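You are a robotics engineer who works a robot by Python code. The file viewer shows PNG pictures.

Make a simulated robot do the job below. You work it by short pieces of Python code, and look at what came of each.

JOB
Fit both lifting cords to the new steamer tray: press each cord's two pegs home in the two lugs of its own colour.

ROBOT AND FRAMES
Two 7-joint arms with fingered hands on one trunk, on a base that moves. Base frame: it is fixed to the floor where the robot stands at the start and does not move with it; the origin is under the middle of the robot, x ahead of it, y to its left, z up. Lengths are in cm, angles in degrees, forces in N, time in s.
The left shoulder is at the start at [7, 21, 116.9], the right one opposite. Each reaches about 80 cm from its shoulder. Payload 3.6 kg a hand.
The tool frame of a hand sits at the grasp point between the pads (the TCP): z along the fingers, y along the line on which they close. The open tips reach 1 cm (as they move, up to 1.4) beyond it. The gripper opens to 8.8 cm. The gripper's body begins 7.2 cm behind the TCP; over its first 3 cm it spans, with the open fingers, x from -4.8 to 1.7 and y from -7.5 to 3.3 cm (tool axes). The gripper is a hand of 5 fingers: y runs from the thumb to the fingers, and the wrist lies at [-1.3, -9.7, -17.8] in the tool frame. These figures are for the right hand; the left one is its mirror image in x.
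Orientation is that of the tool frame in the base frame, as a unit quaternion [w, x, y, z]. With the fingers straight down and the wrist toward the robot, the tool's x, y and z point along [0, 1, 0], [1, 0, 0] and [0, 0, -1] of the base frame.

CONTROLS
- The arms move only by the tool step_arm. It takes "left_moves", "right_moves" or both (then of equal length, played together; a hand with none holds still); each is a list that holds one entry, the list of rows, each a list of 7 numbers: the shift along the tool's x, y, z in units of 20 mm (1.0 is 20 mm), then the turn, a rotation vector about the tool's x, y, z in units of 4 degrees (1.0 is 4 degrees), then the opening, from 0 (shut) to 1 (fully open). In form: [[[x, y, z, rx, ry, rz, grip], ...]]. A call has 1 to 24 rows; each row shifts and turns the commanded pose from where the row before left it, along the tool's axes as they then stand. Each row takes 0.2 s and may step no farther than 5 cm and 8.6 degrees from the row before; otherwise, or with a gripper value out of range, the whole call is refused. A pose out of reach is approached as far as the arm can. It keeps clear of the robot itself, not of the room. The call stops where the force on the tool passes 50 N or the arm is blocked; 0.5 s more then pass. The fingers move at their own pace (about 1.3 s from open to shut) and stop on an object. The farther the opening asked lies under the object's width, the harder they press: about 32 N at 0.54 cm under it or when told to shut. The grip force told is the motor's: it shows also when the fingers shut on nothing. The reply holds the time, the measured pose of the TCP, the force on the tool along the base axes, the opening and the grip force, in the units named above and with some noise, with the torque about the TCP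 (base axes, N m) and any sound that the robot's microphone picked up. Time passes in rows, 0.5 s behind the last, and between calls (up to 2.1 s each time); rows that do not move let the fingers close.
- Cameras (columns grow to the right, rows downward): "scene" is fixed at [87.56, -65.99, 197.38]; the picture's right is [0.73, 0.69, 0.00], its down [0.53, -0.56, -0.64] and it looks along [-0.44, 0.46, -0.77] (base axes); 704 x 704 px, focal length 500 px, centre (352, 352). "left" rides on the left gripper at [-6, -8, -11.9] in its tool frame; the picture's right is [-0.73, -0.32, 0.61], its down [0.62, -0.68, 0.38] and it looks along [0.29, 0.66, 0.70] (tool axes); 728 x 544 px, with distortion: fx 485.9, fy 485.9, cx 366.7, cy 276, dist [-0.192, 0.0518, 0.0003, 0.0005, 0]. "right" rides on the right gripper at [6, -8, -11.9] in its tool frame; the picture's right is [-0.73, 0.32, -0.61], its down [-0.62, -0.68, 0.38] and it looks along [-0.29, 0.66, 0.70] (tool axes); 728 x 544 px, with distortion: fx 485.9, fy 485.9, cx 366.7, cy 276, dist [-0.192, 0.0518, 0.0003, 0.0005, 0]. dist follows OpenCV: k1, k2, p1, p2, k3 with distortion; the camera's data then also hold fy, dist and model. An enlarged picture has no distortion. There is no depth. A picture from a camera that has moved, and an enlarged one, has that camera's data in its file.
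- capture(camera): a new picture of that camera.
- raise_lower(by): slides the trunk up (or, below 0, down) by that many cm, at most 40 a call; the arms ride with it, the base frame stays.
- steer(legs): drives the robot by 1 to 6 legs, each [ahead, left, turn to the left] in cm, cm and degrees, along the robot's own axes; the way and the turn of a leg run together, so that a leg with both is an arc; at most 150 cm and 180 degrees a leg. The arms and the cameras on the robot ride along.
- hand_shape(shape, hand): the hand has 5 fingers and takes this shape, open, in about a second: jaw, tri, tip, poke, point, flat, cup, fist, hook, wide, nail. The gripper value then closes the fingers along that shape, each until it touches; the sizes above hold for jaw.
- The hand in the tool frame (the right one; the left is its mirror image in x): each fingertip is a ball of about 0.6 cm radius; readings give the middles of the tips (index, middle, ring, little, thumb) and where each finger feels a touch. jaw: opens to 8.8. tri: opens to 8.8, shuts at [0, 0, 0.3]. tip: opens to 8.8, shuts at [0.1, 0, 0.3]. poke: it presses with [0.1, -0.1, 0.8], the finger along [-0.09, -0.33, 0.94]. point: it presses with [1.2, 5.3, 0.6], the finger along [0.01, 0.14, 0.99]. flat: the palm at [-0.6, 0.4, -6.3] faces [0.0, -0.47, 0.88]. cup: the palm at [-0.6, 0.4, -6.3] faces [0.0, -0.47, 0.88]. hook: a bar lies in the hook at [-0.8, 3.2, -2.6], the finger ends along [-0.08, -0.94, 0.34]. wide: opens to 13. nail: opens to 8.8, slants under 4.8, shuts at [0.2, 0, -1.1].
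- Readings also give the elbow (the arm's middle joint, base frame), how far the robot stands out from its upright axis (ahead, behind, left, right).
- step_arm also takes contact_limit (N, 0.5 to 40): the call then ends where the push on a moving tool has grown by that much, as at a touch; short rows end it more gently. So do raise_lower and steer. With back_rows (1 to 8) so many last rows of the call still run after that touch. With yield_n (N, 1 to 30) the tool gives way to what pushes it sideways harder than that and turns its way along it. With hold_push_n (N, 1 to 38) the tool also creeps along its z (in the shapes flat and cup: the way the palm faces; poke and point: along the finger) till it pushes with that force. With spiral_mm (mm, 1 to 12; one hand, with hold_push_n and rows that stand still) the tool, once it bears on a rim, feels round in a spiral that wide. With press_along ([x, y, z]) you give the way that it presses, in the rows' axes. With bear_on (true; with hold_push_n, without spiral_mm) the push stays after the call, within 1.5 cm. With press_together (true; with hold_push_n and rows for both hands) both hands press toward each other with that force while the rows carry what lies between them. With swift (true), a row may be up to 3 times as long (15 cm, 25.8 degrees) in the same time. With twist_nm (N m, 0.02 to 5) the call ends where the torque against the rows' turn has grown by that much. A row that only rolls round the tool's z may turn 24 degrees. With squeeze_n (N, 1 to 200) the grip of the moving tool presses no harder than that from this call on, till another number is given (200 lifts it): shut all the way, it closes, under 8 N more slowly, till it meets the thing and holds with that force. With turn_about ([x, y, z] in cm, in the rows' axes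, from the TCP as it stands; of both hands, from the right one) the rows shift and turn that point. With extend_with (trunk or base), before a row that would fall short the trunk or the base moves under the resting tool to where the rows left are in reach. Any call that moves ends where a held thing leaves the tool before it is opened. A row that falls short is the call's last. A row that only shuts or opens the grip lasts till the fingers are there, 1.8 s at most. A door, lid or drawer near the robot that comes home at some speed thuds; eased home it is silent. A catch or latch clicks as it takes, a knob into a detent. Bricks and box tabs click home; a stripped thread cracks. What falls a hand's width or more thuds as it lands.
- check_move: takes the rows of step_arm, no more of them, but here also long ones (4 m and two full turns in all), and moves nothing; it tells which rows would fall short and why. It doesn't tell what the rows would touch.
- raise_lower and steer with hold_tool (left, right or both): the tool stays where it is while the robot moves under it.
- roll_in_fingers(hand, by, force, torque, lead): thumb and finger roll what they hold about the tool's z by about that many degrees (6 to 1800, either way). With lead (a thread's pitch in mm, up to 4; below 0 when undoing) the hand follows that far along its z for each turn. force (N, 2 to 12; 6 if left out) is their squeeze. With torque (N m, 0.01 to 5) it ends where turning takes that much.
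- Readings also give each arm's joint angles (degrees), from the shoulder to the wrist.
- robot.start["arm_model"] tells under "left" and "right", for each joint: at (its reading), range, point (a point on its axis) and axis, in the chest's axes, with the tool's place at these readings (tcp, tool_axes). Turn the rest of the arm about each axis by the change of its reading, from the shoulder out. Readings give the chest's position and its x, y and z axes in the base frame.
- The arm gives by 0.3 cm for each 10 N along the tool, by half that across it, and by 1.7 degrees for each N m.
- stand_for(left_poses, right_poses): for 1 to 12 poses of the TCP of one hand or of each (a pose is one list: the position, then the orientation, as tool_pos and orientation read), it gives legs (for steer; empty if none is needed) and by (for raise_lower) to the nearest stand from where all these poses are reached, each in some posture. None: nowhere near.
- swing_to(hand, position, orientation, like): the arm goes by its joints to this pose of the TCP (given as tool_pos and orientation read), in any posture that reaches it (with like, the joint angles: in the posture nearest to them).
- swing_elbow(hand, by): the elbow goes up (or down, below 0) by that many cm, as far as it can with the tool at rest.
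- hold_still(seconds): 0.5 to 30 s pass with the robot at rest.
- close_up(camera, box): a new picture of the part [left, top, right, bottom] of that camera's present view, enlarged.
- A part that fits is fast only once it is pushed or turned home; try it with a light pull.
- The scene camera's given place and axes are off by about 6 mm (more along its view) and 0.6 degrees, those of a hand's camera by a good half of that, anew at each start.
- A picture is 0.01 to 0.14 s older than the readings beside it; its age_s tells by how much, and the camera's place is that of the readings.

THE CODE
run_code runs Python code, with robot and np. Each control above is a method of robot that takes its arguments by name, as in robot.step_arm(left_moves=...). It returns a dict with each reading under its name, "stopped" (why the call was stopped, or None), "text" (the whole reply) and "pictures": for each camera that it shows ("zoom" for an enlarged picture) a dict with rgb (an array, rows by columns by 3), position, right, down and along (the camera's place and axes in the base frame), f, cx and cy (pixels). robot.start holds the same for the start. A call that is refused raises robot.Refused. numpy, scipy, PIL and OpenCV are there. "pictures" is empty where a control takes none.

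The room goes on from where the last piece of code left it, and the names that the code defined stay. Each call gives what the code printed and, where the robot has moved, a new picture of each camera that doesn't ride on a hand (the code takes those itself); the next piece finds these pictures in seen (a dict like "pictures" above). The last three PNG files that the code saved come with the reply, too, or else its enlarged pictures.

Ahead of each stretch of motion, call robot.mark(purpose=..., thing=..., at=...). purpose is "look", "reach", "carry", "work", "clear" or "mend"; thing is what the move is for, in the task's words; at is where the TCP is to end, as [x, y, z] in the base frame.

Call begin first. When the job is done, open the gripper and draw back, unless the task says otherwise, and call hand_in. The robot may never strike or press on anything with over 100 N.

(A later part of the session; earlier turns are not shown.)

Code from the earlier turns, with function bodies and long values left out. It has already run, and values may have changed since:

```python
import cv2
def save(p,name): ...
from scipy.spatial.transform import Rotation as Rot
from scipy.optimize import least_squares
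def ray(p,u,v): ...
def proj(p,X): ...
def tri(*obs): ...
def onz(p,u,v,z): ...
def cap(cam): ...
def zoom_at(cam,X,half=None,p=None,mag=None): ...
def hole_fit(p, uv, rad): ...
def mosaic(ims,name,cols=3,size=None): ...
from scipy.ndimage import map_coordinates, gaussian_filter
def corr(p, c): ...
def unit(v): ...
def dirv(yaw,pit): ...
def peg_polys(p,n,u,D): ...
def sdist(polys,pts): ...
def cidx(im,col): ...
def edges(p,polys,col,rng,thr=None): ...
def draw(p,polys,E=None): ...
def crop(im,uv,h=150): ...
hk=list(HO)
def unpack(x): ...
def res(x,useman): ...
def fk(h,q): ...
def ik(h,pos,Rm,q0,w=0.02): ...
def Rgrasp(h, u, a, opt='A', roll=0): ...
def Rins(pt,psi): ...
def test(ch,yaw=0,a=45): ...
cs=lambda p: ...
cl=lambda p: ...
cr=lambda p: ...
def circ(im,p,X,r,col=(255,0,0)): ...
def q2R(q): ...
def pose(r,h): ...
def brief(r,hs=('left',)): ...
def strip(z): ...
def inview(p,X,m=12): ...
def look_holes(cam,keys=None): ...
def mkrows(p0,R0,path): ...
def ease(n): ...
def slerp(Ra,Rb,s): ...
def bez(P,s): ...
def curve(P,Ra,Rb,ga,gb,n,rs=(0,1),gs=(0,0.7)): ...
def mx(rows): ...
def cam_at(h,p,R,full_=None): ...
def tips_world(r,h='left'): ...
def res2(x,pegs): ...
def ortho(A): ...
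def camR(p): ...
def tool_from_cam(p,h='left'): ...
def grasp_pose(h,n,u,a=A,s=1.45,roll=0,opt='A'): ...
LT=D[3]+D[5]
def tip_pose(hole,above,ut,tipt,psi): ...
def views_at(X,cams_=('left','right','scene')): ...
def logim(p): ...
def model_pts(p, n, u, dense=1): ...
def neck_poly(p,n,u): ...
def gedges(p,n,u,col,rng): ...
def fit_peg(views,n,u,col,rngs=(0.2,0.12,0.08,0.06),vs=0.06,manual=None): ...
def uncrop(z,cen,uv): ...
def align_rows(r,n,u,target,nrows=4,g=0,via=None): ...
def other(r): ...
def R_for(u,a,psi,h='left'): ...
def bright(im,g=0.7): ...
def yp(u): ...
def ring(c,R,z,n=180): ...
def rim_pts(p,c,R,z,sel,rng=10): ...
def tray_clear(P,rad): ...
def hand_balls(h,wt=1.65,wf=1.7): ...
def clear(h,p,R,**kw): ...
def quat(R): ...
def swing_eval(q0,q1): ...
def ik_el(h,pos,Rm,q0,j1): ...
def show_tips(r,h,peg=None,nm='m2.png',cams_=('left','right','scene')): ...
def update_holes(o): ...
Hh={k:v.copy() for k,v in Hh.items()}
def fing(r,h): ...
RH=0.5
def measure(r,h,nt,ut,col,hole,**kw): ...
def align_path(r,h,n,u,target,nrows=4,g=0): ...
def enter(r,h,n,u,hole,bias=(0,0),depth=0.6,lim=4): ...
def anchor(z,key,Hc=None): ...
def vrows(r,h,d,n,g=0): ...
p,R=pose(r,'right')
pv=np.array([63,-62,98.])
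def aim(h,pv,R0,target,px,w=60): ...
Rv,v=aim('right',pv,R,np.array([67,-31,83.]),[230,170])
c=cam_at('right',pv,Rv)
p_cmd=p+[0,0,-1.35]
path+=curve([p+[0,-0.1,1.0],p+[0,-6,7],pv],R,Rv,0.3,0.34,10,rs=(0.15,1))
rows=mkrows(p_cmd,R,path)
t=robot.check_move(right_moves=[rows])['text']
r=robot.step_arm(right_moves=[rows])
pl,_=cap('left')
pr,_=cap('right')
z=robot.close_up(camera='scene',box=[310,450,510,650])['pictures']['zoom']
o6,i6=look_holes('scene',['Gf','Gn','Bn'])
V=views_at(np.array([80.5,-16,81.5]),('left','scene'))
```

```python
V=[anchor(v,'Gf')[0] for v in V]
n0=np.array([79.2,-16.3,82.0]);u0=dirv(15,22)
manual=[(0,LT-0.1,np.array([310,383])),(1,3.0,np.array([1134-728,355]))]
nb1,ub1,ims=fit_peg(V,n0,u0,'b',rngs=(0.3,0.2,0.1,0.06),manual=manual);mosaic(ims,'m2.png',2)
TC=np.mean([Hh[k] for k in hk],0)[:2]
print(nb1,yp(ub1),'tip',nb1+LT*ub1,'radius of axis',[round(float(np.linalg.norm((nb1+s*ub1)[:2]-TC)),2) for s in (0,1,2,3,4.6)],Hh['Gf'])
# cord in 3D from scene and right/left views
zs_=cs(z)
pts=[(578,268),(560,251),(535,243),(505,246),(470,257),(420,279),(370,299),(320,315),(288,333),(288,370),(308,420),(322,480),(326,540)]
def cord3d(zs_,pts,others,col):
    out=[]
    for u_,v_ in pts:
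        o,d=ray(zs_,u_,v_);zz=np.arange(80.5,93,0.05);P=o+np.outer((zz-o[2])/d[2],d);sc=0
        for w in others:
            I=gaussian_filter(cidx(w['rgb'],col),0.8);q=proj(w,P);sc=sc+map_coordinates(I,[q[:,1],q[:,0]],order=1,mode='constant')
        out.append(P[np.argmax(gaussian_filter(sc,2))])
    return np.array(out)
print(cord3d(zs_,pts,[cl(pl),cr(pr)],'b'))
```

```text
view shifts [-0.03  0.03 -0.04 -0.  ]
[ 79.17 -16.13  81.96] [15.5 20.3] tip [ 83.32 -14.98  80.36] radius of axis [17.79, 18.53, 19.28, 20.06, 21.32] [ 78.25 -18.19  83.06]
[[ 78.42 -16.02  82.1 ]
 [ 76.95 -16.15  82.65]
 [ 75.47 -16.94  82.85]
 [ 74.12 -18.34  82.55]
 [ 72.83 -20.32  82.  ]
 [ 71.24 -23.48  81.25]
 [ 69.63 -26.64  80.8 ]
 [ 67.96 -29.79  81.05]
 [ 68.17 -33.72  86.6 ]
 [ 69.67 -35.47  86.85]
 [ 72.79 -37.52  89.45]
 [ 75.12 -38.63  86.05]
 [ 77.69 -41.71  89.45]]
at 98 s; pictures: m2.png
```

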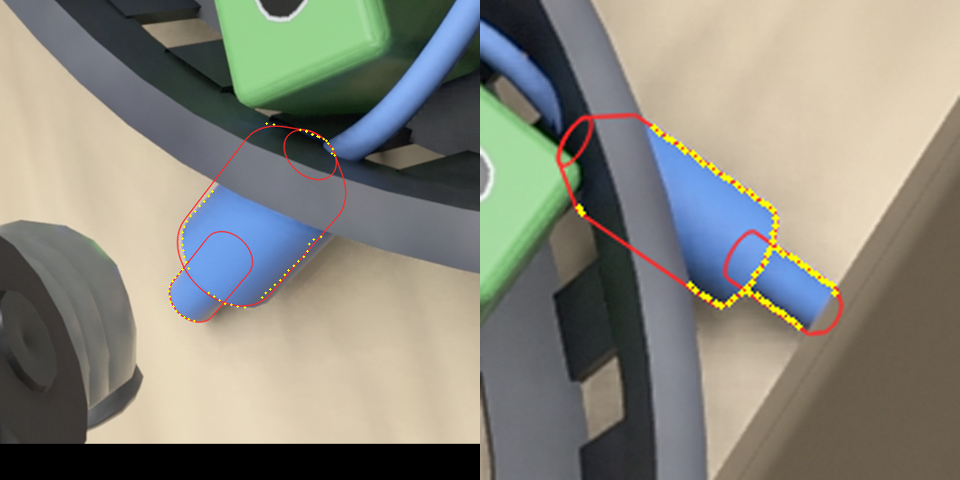

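```python
res_=[]
for dy in (0,10,20,30,40):
  for roll in (-20,-10,0,10,20):
    for a in (45,55,65,75,85):
        for s in (1.8,2.1,2.4):
            u=dirv(yp(ub1)[0]+dy,yp(ub1)[1]);R,pt=Rgrasp('left',u,a,'A',roll);p=nb1+s*ub1-R@np.array([0,-0.05,0.25])
            c=clear('left',p,R,wt=1.9,wf=1.9)
            res_.append((min(c.values()),min(c['thumb'],c['index']),dy,roll,a,s,c))
for s in (1.8,2.1,2.4):
    for a in (45,55,65,75,85):
        b=max([x for x in res_ if x[5]==s and x[4]==a],key=lambda x:x[0]);print(b[2:])
```

```text
(20, 0, 45, 1.8, {'thumb': 0.2, 'index': -0.66, 'middle': -0.3, 'ring': 1.57, 'little': 3.34, 'cam': 5.31})
(40, 0, 55, 1.8, {'thumb': -0.4, 'index': -0.5, 'middle': 0.88, 'ring': 2.31, 'little': 3.74, 'cam': 8.32})
(40, 0, 65, 1.8, {'thumb': -0.12, 'index': -0.22, 'middle': 0.76, 'ring': 2.62, 'little': 4.06, 'cam': 8.76})
(40, 0, 75, 1.8, {'thumb': 0.15, 'index': 0.01, 'middle': 0.64, 'ring': 2.93, 'little': 3.71, 'cam': 9.18})
(40, 10, 85, 1.8, {'thumb': 0.46, 'index': 0.21, 'middle': 0.21, 'ring': 2.05, 'little': 2.58, 'cam': 10.73})
(0, -10, 45, 2.1, {'thumb': 0.4, 'index': -0.64, 'middle': -0.45, 'ring': 1.61, 'little': 3.39, 'cam': 3.8})
(40, 0, 55, 2.1, {'thumb': -0.26, 'index': -0.31, 'middle': 0.77, 'ring': 2.43, 'little': 3.85, 'cam': 8.19})
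(40, 0, 65, 2.1, {'thumb': 0.07, 'index': 0.03, 'middle': 0.65, 'ring': 2.77, 'little': 4.19, 'cam': 8.62})
(40, 0, 75, 2.1, {'thumb': 0.35, 'index': 0.27, 'middle': 0.54, 'ring': 2.85, 'little': 3.6, 'cam': 9.06})
(40, 0, 85, 2.1, {'thumb': 0.6, 'index': 0.46, 'middle': 0.42, 'ring': 2.35, 'little': 2.83, 'cam': 9.48})
(40, 0, 45, 2.4, {'thumb': -0.49, 'index': -0.48, 'middle': 0.79, 'ring': 2.17, 'little': 3.57, 'cam': 7.16})
(40, 0, 55, 2.4, {'thumb': -0.11, 'index': -0.09, 'middle': 0.67, 'ring': 2.56, 'little': 3.96, 'cam': 8.05})
(40, 0, 65, 2.4, {'thumb': 0.24, 'index': 0.25, 'middle': 0.55, 'ring': 2.94, 'little': 4.18, 'cam': 8.49})
(40, 0, 75, 2.4, {'thumb': 0.55, 'index': 0.53, 'middle': 0.43, 'ring': 2.74, 'little': 3.5, 'cam': 8.93})
(40, 0, 85, 2.4, {'thumb': 0.6, 'index': 0.68, 'middle': 0.32, 'ring': 2.25, 'little': 2.72, 'cam': 9.38})
at 98 s; pictures: none, as the robot has not moved
```

```python
def centre_on(zs_,pts,col,w=7):
    I=gaussian_filter(cidx(zs_['rgb'],col),0.7);out=[]
    pts=np.array(pts,float)
    for i,q in enumerate(pts):
        t=unit(pts[min(i+1,len(pts)-1)]-pts[max(i-1,0)]);nn=np.array([-t[1],t[0]]);rr=np.arange(-w,w+.1,.25);S=q+np.outer(rr,nn)
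        pr_=np.clip(map_coordinates(I,[S[:,1],S[:,0]],order=1)-0.15,0,None);out.append(q+nn*(pr_@rr)/max(pr_.sum(),1e-6))
    return np.array(out)
za=anchor(cs(zoom_at('scene',np.array([75,-18,82.5]),mag=6)),'Gf')[0];zl=anchor(cl(zoom_at('left',np.array([75,-18,82.5]),mag=2.2)),'Gf')[0]
Pb=np.array([[76.95,-16.15,82.65],[75.47,-16.94,82.85],[74.8,-17.6,82.7],[74.12,-18.34,82.55],[72.83,-20.32,82.0]])
def cord3d(zs_,pts,others,col,zr=(80.5,84.5)):
    out=[]
    for u_,v_ in pts:
        o,d=ray(zs_,u_,v_);zz=np.arange(*zr,0.02);P=o+np.outer((zz-o[2])/d[2],d);sc=0
        for w in others:
            I=gaussian_filter(np.clip(cidx(w['rgb'],col),0,0.3),1.0);q=proj(w,P);sc=sc+map_coordinates(I,[q[:,1],q[:,0]],order=1,mode='constant')
        out.append(P[np.argmax(gaussian_filter(sc,10))])
    return np.array(out)
Pb=cord3d(za,centre_on(za,proj(za,Pb),'b',12),[zl],'b');print(Pb)
gp=[(499,320),(492,290),(478,263),(440,210),(390,170),(325,144),(280,165),(271,215),(283,265),(305,308),(345,360),(400,402)]
Pg=cord3d(zs_,centre_on(zs_,gp,'g'),[cr(pr)],'g',(80.4,83));print(Pg)
Pc=Pb[2];uc=dirv(36,0)
Rc,_=Rgrasp('left',uc,82);pc=Pc-Rc@np.array([0,0.0,0.2]);print(pc,clear('left',pc,Rc,wt=1.25,wf=1.25))
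pL,RL=pose(r,'left');pre=pc-3.5*Rc[:,2]
rows=mkrows(pL,RL,curve([pL,pre-3*Rc[:,2],pre],RL,Rc,1.4/8.8,1.4/8.8,7))
t=robot.check_move(left_moves=[rows])['text'];print(t[:60],mx(rows));assert t.startswith('every row')
robot.mark(purpose='mend',thing="blue cord",at=[float(a) for a in pre])
r=robot.step_arm(left_moves=[rows]);brief(r);fing(r,'left')
def show_pts(r,h,P,nm='m2.png',cams_=('left','right','scene'),hole=None,half=4.5):
    T=tips_world(r,h)[[0,1,4]];ims=[];c=(T.mean(0)+np.mean(P,0))/2
    for zc in views_at(c,cams_):
        im=bright(zc['rgb'])
        for X in P: circ(im,zc,X,0.17,(255,0,0))
        for X in T: circ(im,zc,X,0.55,(255,255,0))
        if hole:
            for q in proj(zc,ring(Hh[hole],RH,Hh[hole][2],16)[0]): cv2.circle(im,tuple(np.round(q).astype(int)),1,(0,255,0),-1)
        pxcm=zc['f']/((c-zc['position'])@zc['along'])
        ims.append(cv2.resize(crop(im,proj(zc,c),int(min(270,half*pxcm))),(560,560),interpolation=cv2.INTER_CUBIC))
    mosaic(ims,nm,3)
show_pts(r,'left',Pb,hole='Gf')
```

```text
[[ 76.96 -16.18  82.7 ]
 [ 75.51 -17.01  82.84]
 [ 74.81 -17.63  82.76]
 [ 74.15 -18.37  82.58]
 [ 72.85 -20.37  82.12]]
[[ 76.76 -22.72  82.98]
 [ 75.16 -21.32  82.3 ]
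 [ 73.39 -20.3   81.74]
 [ 69.26 -18.98  81.04]
 [ 64.94 -18.7   80.4 ]
 [ 60.43 -20.27  80.4 ]
 [ 59.82 -24.57  82.98]
 [ 61.05 -26.78  80.4 ]
 [ 63.92 -28.78  80.4 ]
 [ 66.93 -30.07  80.86]
 [ 71.06 -30.97  81.62]
 [ 75.27 -30.75  82.12]]
[ 74.79 -17.65  82.96] {'thumb': 1.69, 'index': 1.15, 'middle': 0.1, 'ring': 1.81, 'little': 2.91, 'cam': 9.09}
every row is in reach
left fingertips at the last pose, as n (np.float64(2.22), np.float64(3.22))
t 99.5 stopped None
left [74.29, -17.96, 86.48] [-0.021, 0.95, 0.306, 0.065] F [0.0, 0.2, -0.3] T [-0.02, 0.01, 0.0] w 1.29 ff 0.1 q [98.5, 38.4, -123.3, 83.2, 106.0, -25.6, -20.5] elbow [45.45, 4.46, 117.21]
tips [[-0.76, 1.12, 0.33], [0.77, 1.29, 0.39], [0.03, -1.28, 0.28]] touch None
at 100 s; pictures: scene, m2.png
```

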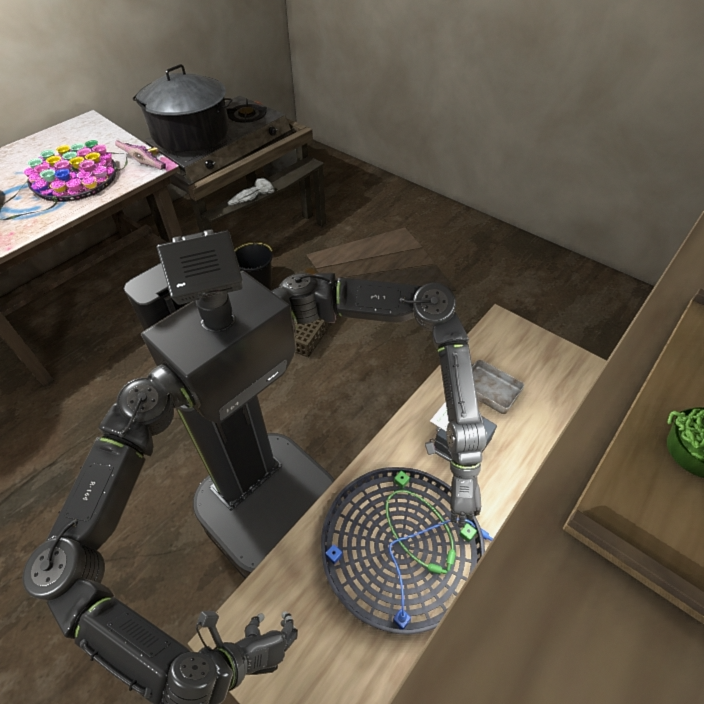

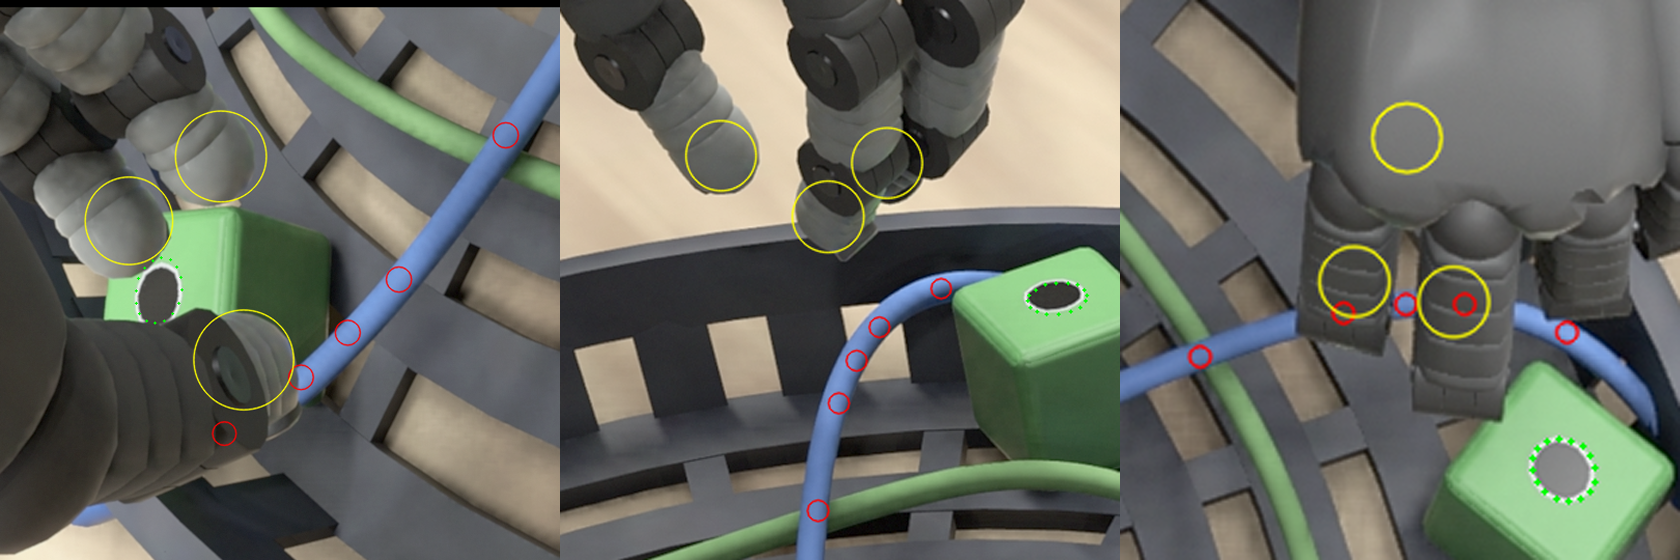

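```python
Pc=0.55*Pb[2]+0.45*Pb[3];pc=Pc-Rc@np.array([0,0.0,0.22])
pL,RL=pose(r,'left')
rows=mkrows(pL,RL,curve([pL,pc-1.7*Rc[:,2],pc],RL,Rc,1.4/8.8,1.4/8.8,5))
robot.mark(purpose='mend',thing="blue cord",at=[float(a) for a in pc])
r=robot.step_arm(left_moves=[rows],contact_limit=4);brief(r);fing(r,'left')
assert not r['stopped']
r=robot.step_arm(left_moves=[[[0,0,0,0,0,0,0]]],squeeze_n=10);brief(r);fing(r,'left')
show_pts(r,'left',Pb,hole='Gf',half=3.5)
```

```text
t 101.4 stopped None
left [74.44, -18.19, 82.9] [-0.019, 0.948, 0.311, 0.066] F [-0.8, 0.5, 3.0] T [-0.02, -0.05, -0.01] w 1.3 ff 0.0 q [93.3, 36.7, -122.5, 79.5, 104.9, -22.8, -21.4] elbow [45.97, 3.38, 114.85]
tips [[-0.76, 1.12, 0.33], [0.78, 1.23, 0.33], [0.03, -1.28, 0.28]] touch [None, [0.92, 2.64, 0.1], None, None, None]
t 102.7 stopped None
left [74.5, -17.89, 82.77] [-0.022, 0.948, 0.311, 0.065] F [1.1, 0.3, -0.1] T [0.0, 0.0, 0.04] w 0.02 ff 10.0 q [93.2, 36.6, -122.5, 79.4, 104.9, -22.8, -21.4] elbow [46.02, 3.37, 114.83]
tips [[-0.81, 0.61, 0.39], [0.65, 0.38, 0.53], [0.05, -0.67, 0.41]] touch None
at 104 s; pictures: scene, m2.png
```

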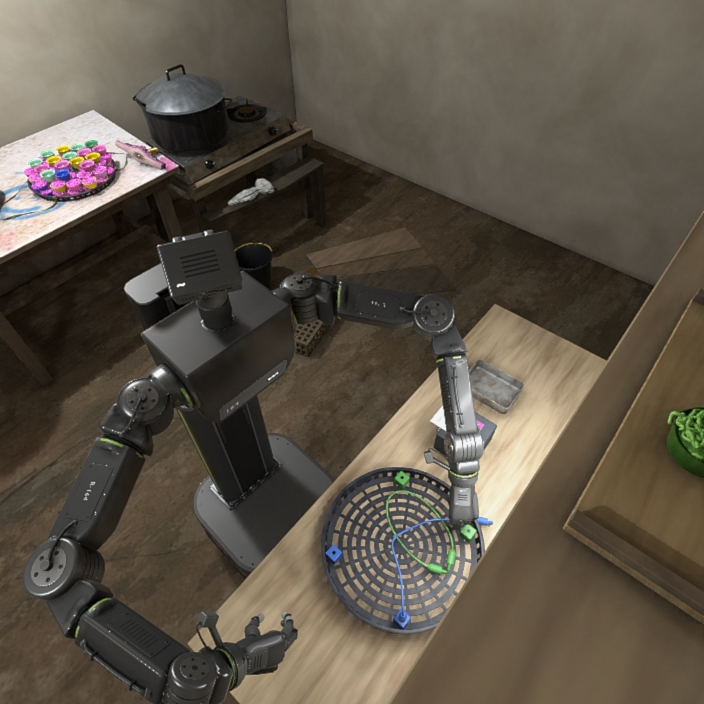

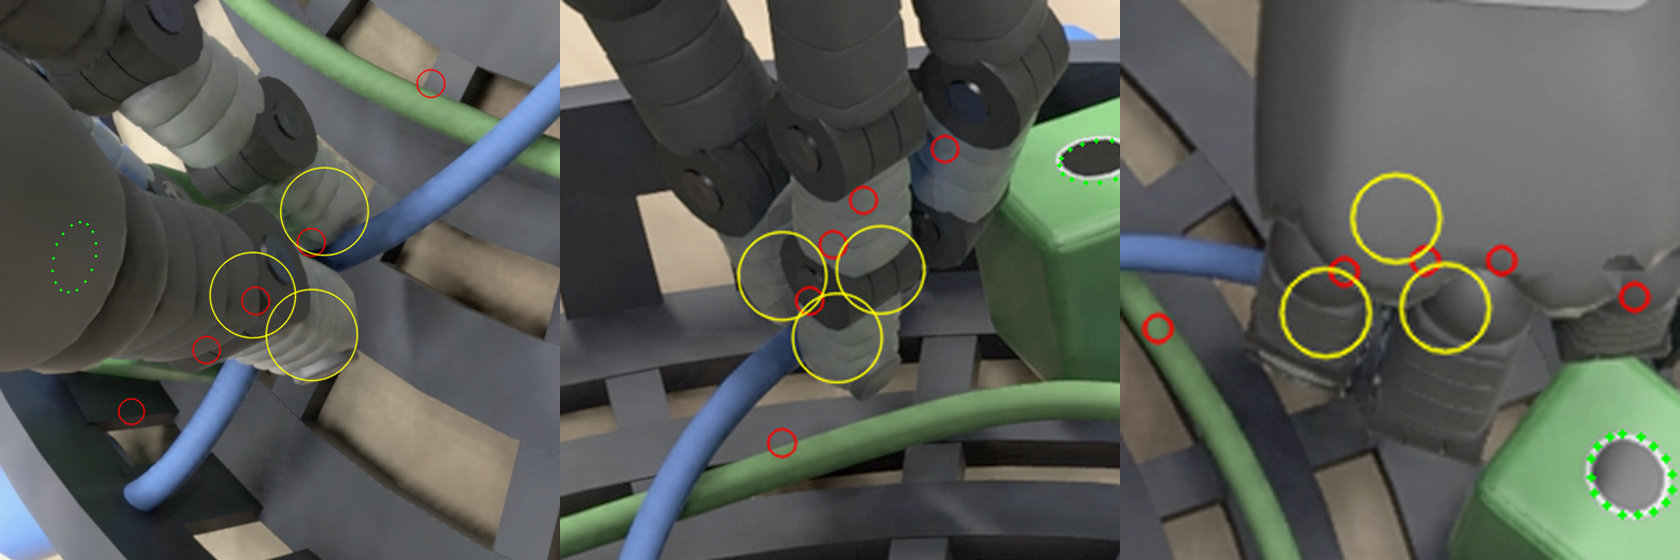

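```python
V=views_at(np.array([78,-15,82.]));mosaic([bright(v['rgb']) for v in V],'m.png',3,size=640)
pl,_=cap('left');save(dict(rgb=bright(pl['rgb'])),'l.png')
```

```text
at 105 s; pictures: m.png, l.png
```

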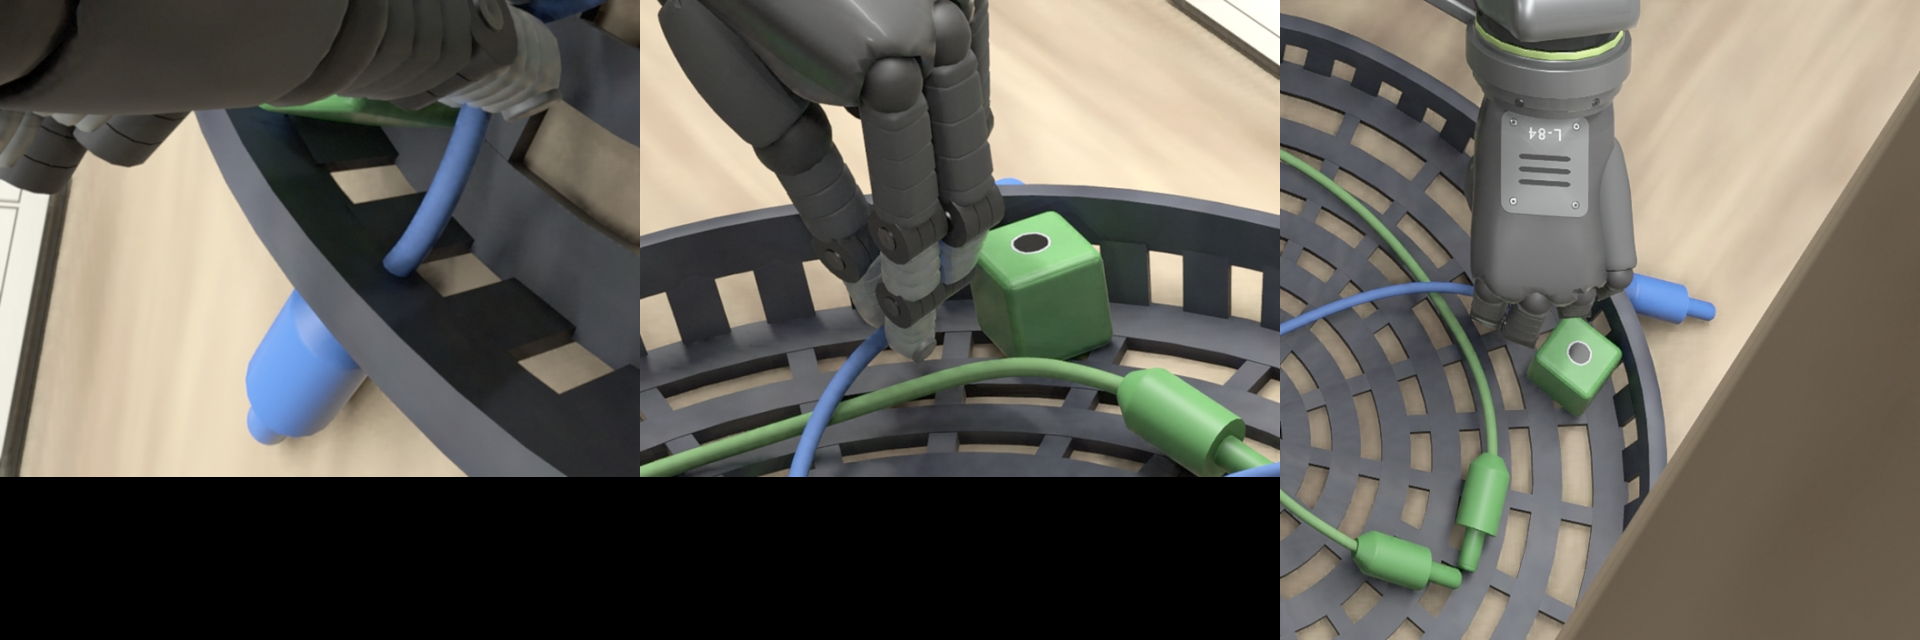

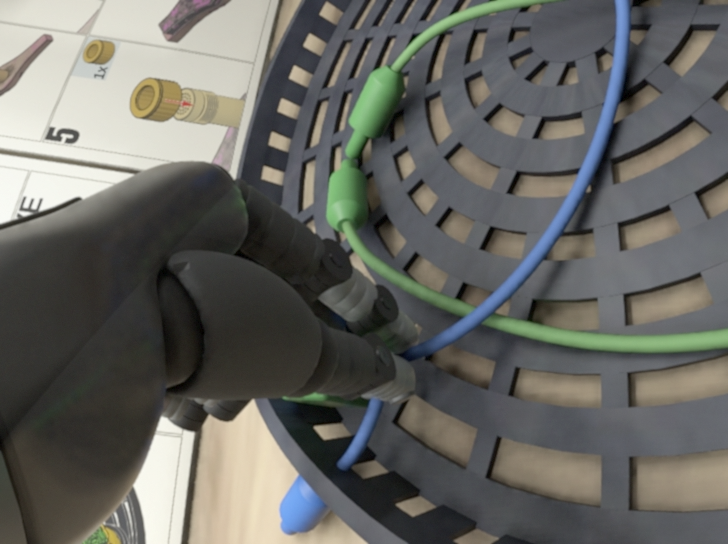

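```python
pL,RL=pose(r,'left')
Rd=Rot.from_euler('z',8,degrees=True).as_matrix()@RL
pd=np.array([68,-25,93.])
rows=mkrows(pL,RL,curve([pL,pL+[1,1.5,9],pL+[0,0,14],pd],RL,Rd,0,0,14,rs=(0.4,1)))
t=robot.check_move(left_moves=[rows])['text'];print(t[:60],mx(rows));assert t.startswith('every row')
robot.mark(purpose='mend',thing="blue cord",at=[float(a) for a in pd])
r=robot.step_arm(left_moves=[rows]);brief(r);fing(r,'left');other(r)
pl,_=cap('left');pr,_=cap('right');mosaic([bright(pl['rgb'],.8),bright(pr['rgb'],.8)],'m2.png',2)
z=robot.close_up(camera='scene',box=[310,450,510,650])['pictures']['zoom'];save(z,'z.png')
```

```text
every row is in reach
left fingertips at the last pose, as n (np.float64(1.69), np.float64(1.26))
t 107.9 stopped None
left [68.05, -25.11, 93.01] [-0.028, 0.925, 0.373, 0.065] F [-0.5, -0.6, -0.1] T [0.03, -0.03, -0.03] w 0.02 ff 9.9 q [108.2, 37.1, -122.1, 105.6, 70.3, -35.4, 32.8] elbow [44.94, 3.71, 122.37]
tips [[-0.89, 0.69, 0.53], [0.6, -0.01, 0.31], [-0.12, -0.43, 0.32]] touch None
['clock: 107.9']
at 108 s; pictures: scene, m2.png, z.png
```

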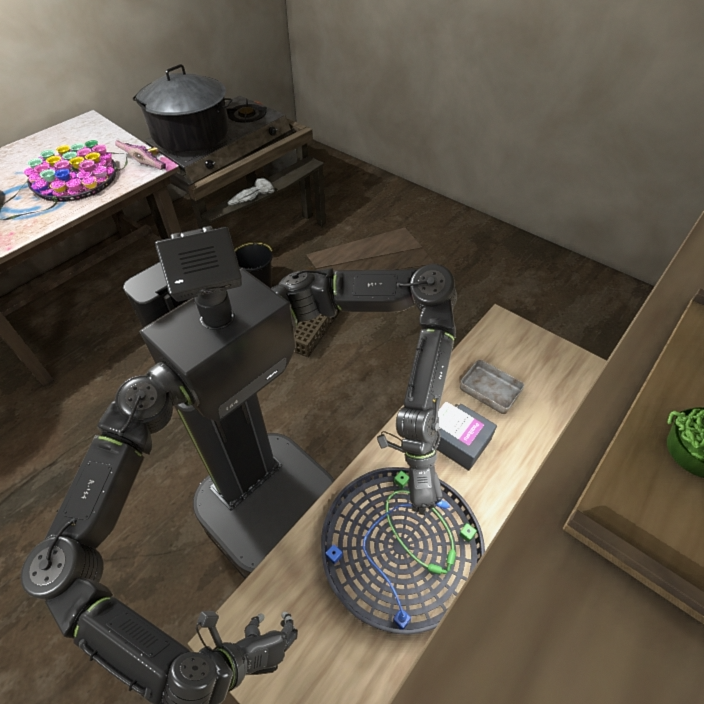

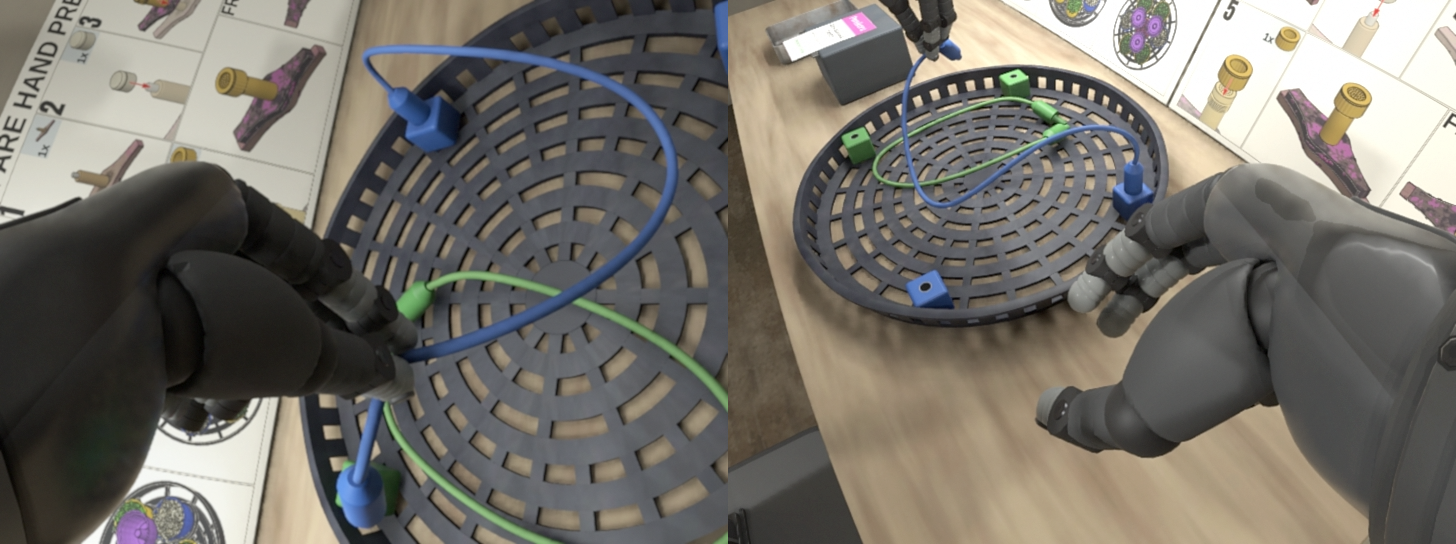

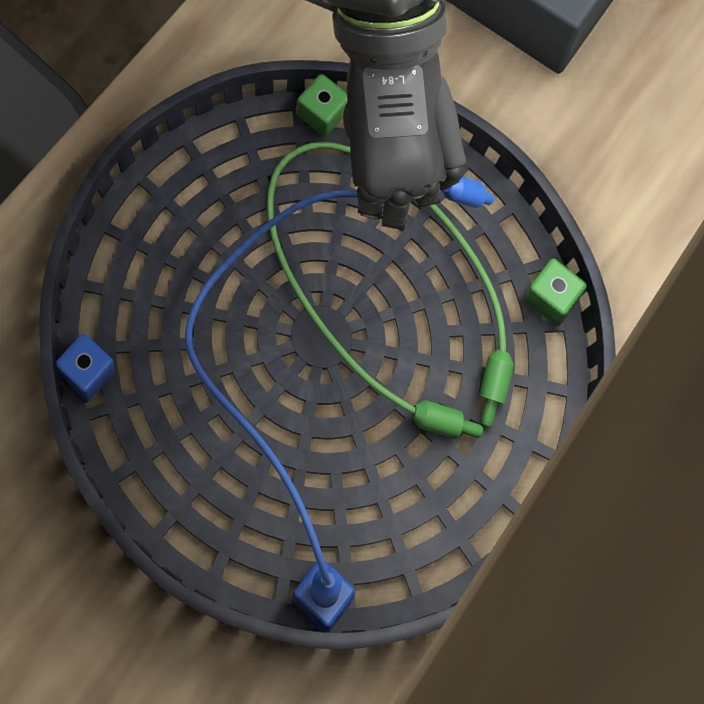

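```python
Xt,e=tri((cs(z),490,200),(cr(pr),229,55));Xb,e2=tri((cs(z),466,190),(cr(pr),220,47),(cl(pl),359,495));print(Xt,e,Xb,e2)
pL,RL=pose(r,'left');print('peg dir',yp(unit(Xt-Xb)),'tip rel',Xt-pL)
pd=np.array([65.3,-29.3,82.9])
rows=mkrows(pL,RL,curve([pL,np.array([67.3,-27.2,89.5]),np.array([66.2,-28.4,85]),pd],RL,RL,0,0,10))
t=robot.check_move(left_moves=[rows])['text'];print(t[:60],mx(rows));assert t.startswith('every row')
robot.mark(purpose='mend',thing="blue cord's second peg",at=[float(a) for a in pd])
r=robot.step_arm(left_moves=[rows]);brief(r);fing(r,'left');other(r)
pl,_=cap('left');pr,_=cap('right');mosaic([bright(pl['rgb'],.8),bright(pr['rgb'],.8)],'m2.png',2)
z=robot.close_up(camera='scene',box=[310,450,510,650])['pictures']['zoom'];save(z,'z.png')
```

```text
[ 72.11 -18.76  87.99] [0.16, 0.16] [ 70.95 -20.12  89.81] [0.08, 0.07, 0.02]
peg dir [49.3 45.6] tip rel [ 4.06  6.35 -5.02]
every row is in reach
left fingertips at the last pose, as n (np.float64(1.61), np.float64(0.0))
t 110.5 stopped None
left [65.35, -29.39, 82.94] [-0.026, 0.923, 0.379, 0.067] F [-0.2, -1.2, 0.5] T [-0.02, -0.03, -0.02] w 0.02 ff 10.1 q [89.8, 30.8, -118.9, 103.1, 42.7, -37.6, 52.9] elbow [47.66, 0.64, 114.88]
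tips [[-0.89, 0.69, 0.53], [0.6, -0.01, 0.31], [-0.12, -0.43, 0.32]] touch None
['clock: 110.5']
at 110 s; pictures: scene, m2.png, z.png
```

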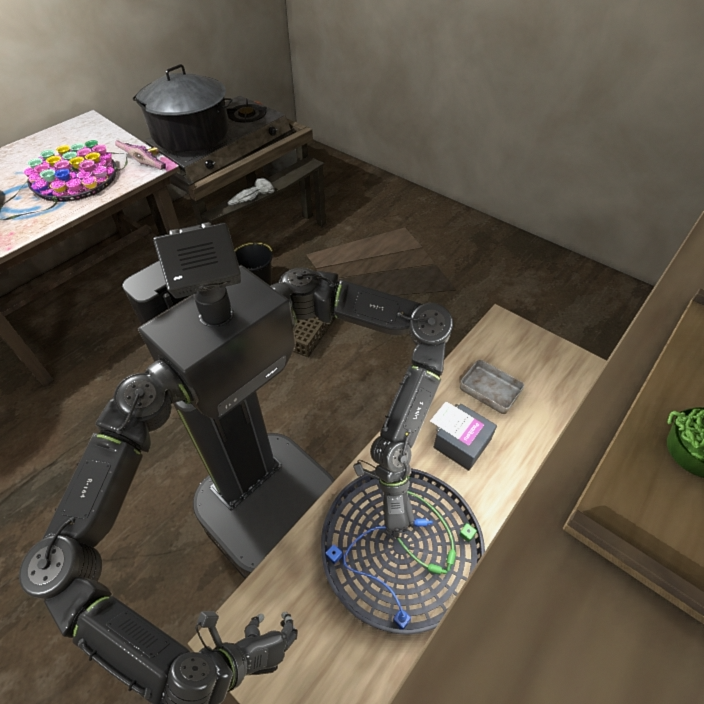

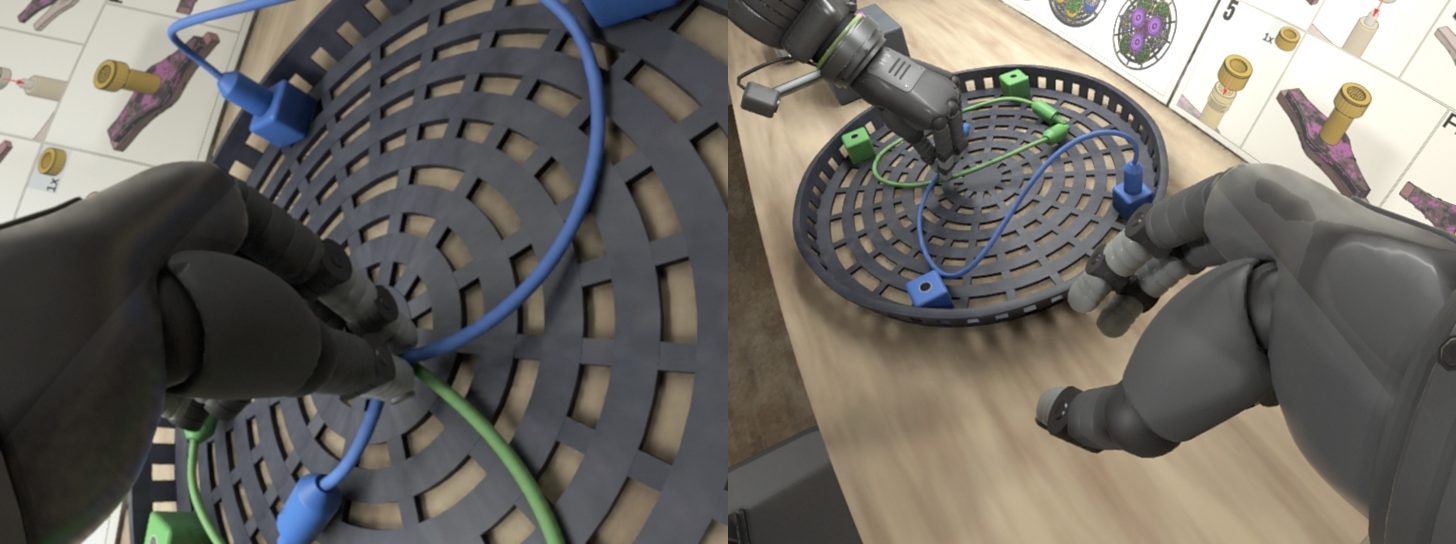

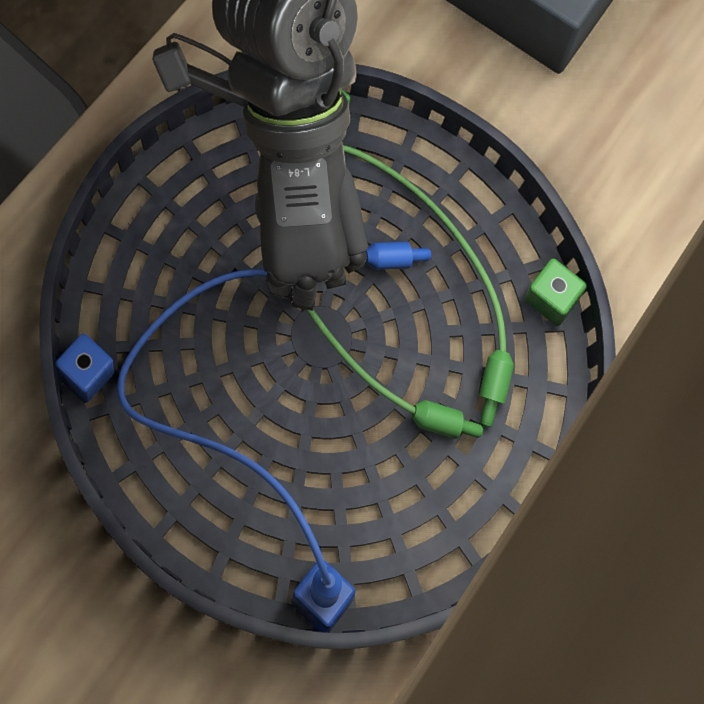

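```python
Xn,e=tri((cs(z),367,256),(cl(pl),326,483));print(Xn,e)
V=views_at(Xn+[1.3,1.4,-0.7],('left','scene'))
n1,u1,ims=fit_peg(V,Xn,dirv(46,20),'b',rngs=(0.4,0.25,0.15,0.08));mosaic(ims,'m.png',3);print(n1,yp(u1),n1+LT*u1)
AG=38;SG=1.55
def grasp_for(h,n,u,a=AG,s=SG,roll=0,dy=0):
    R,pt=Rgrasp(h,dirv(yp(u)[0]+dy,yp(u)[1]),a,'A',roll);return n+s*u-R@np.array([0,-0.05,0.22]),R,pt
pg,Rg,ptL=grasp_for('left',n1,u1);print(pg,clear('left',pg,Rg,wt=1.9,wf=1.9))
pL,RL=pose(r,'left');pre=pg-4*Rg[:,2]+[0,0,0.7]
path=[(pL+[0,0,0.05],RL,0.12),(pL+[0,0,0.2],RL,0.22)]+curve([pL+[0,0,0.2],pL+[0.2,0.2,3.2],pre],RL,Rg,0.28,2.7/8.8,7,rs=(0.1,1))
rows=mkrows(pL,RL,path)
t=robot.check_move(left_moves=[rows])['text'];print(t[:60],mx(rows),pre);assert t.startswith('every row')
robot.mark(purpose='reach',thing="blue cord's second peg",at=[float(a) for a in pre])
r=robot.step_arm(left_moves=[rows]);brief(r);fing(r,'left');other(r)
show_tips(r,'left',(n1,u1))
z=robot.close_up(camera='scene',box=[310,450,510,650])['pictures']['zoom'];save(z,'z.png')
```

```text
[ 67.84 -24.93  81.82] [0.01, 0.01]
view shifts [-0.02  0.03 -0.03  0.03]
[ 67.8  -24.98  81.88] [51.3 13.4] [ 70.59 -21.49  80.82]
[ 68.69 -23.94  81.69] {'thumb': 0.47, 'index': -0.04, 'middle': 0.81, 'ring': 3.79, 'little': 5.43, 'cam': 3.4}
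every row is in reach
left fingertips at the last pose, as n (np.float64(0.93), np.float64(6.5)) [ 67.13 -25.89  85.52]
t 113.5 stopped None
left [67.03, -25.69, 85.52] [-0.142, 0.852, 0.407, 0.298] F [1.0, 0.1, 0.9] T [0.0, -0.02, -0.02] w 2.46 ff 0.0 q [92.4, 23.8, -123.2, 109.4, 23.9, -69.9, 61.6] elbow [48.89, -2.7, 115.88]
tips [[-0.66, 1.92, 0.39], [0.73, 1.87, 0.36], [-0.01, -2.0, 0.28]] touch None
['clock: 113.5']
at 113 s; pictures: scene, m.png, m2.png, z.png
```

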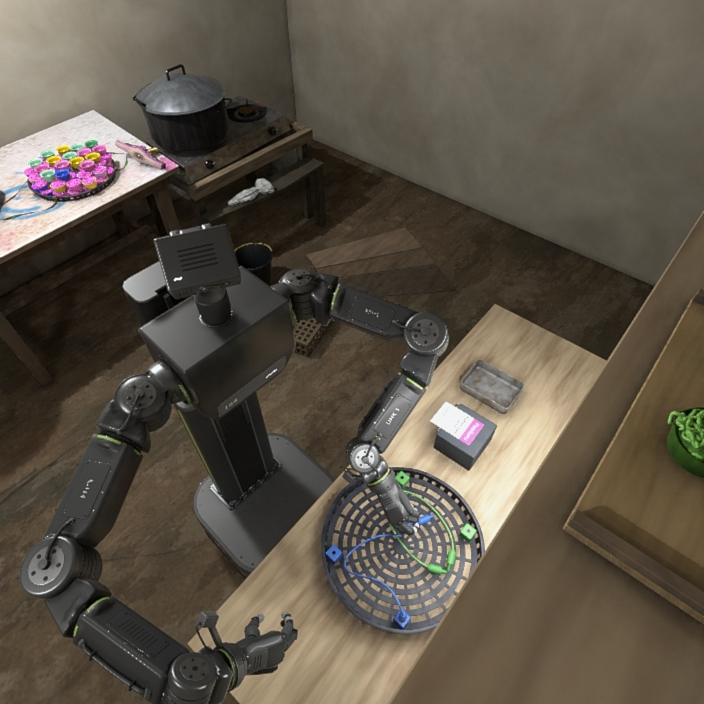

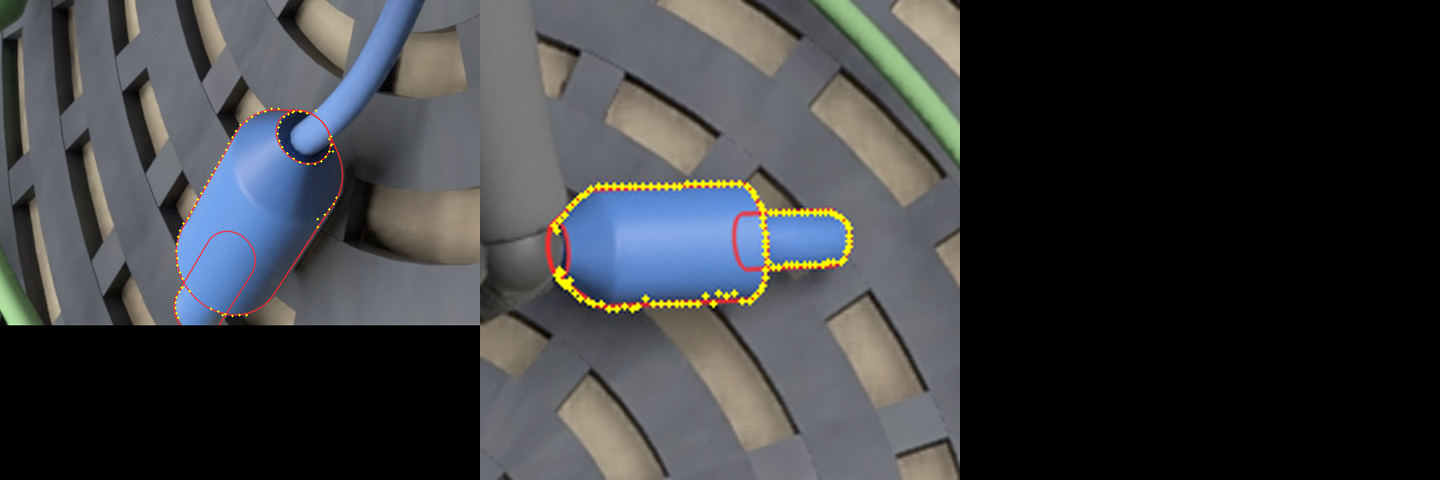

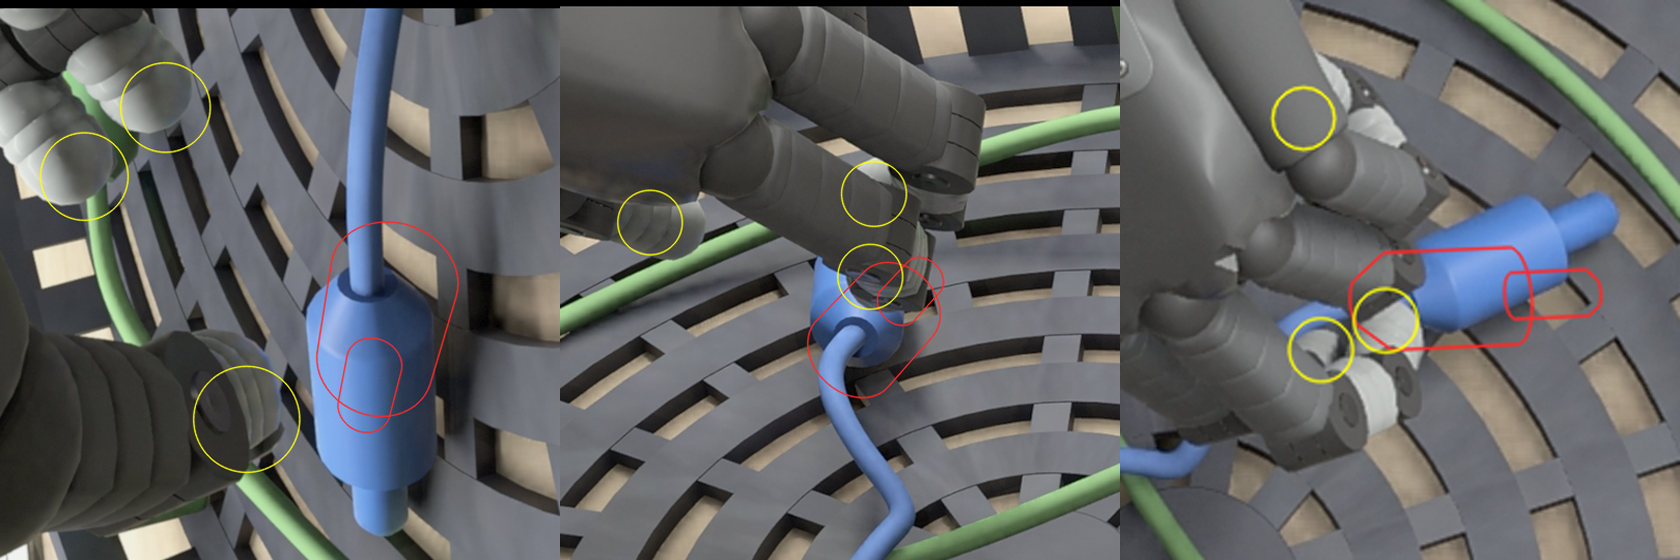

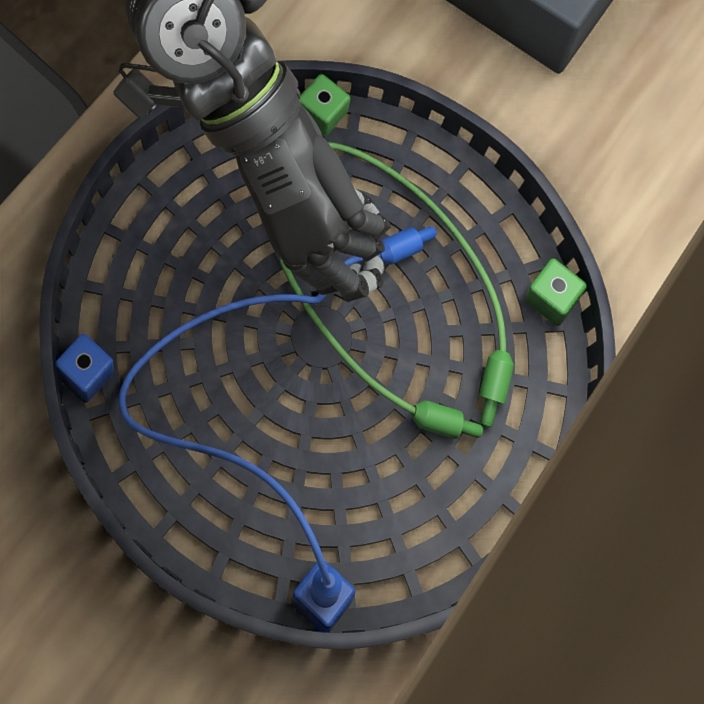

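```python
V=views_at(n1+2.3*u1)
n0=np.array([68.3,-24.2,81.8]);u0=dirv(72,12)
def un(zc,c,uv,half=5):
    pxcm=zc['f']/((c-zc['position'])@zc['along']);h=int(min(270,half*pxcm));return np.round(proj(zc,c))+(np.array(uv)-280)*h/280
n1,u1,ims=fit_peg(V,n0,u0,'b',rngs=(0.5,0.35,0.25,0.15,0.08,0.06),vs=0.1);mosaic(ims,'m.png',3);print(n1,yp(u1),n1+LT*u1)
for a,dy,roll in ((38,0,0),(45,0,0),(42,-10,0),(45,-10,5),(42,-10,8)):
    pg,Rg,ptL=grasp_for('left',n1,u1,a=a,dy=dy,roll=roll);print(a,dy,roll,pg,clear('left',pg,Rg,wt=1.9,wf=1.9),robot.check_move(left_moves=[mkrows(*pose(r,'left'),[(pg,Rg,0.3)])])['text'].split('\n')[0])
```

```text
view shifts [-0.02  0.02  0.02  0.04  0.06  0.03]
[ 68.34 -24.44  82.03] [70.9 12.3] [ 69.8  -20.2   81.05]
38 0 0 [ 68.83 -23.15  81.87] {'thumb': 0.65, 'index': 0.13, 'middle': 1.0, 'ring': 3.97, 'little': 5.62, 'cam': 4.68} every row is in reach
45 0 0 [ 68.84 -23.13  81.89] {'thumb': 0.65, 'index': 0.19, 'middle': 0.93, 'ring': 3.92, 'little': 5.49, 'cam': 6.16} every row is in reach
42 -10 0 [ 68.81 -23.14  81.88] {'thumb': 0.65, 'index': 0.17, 'middle': 0.96, 'ring': 3.95, 'little': 5.55, 'cam': 4.79} every row is in reach
45 -10 5 [ 68.83 -23.14  81.88] {'thumb': 0.81, 'index': 0.03, 'middle': 0.76, 'ring': 3.71, 'little': 5.31, 'cam': 6.37} every row is in reach
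42 -10 8 [ 68.83 -23.15  81.87] {'thumb': 0.9, 'index': -0.09, 'middle': 0.69, 'ring': 3.61, 'little': 5.25, 'cam': 6.2} every row is in reach
at 113 s; pictures: scene, m.png
```

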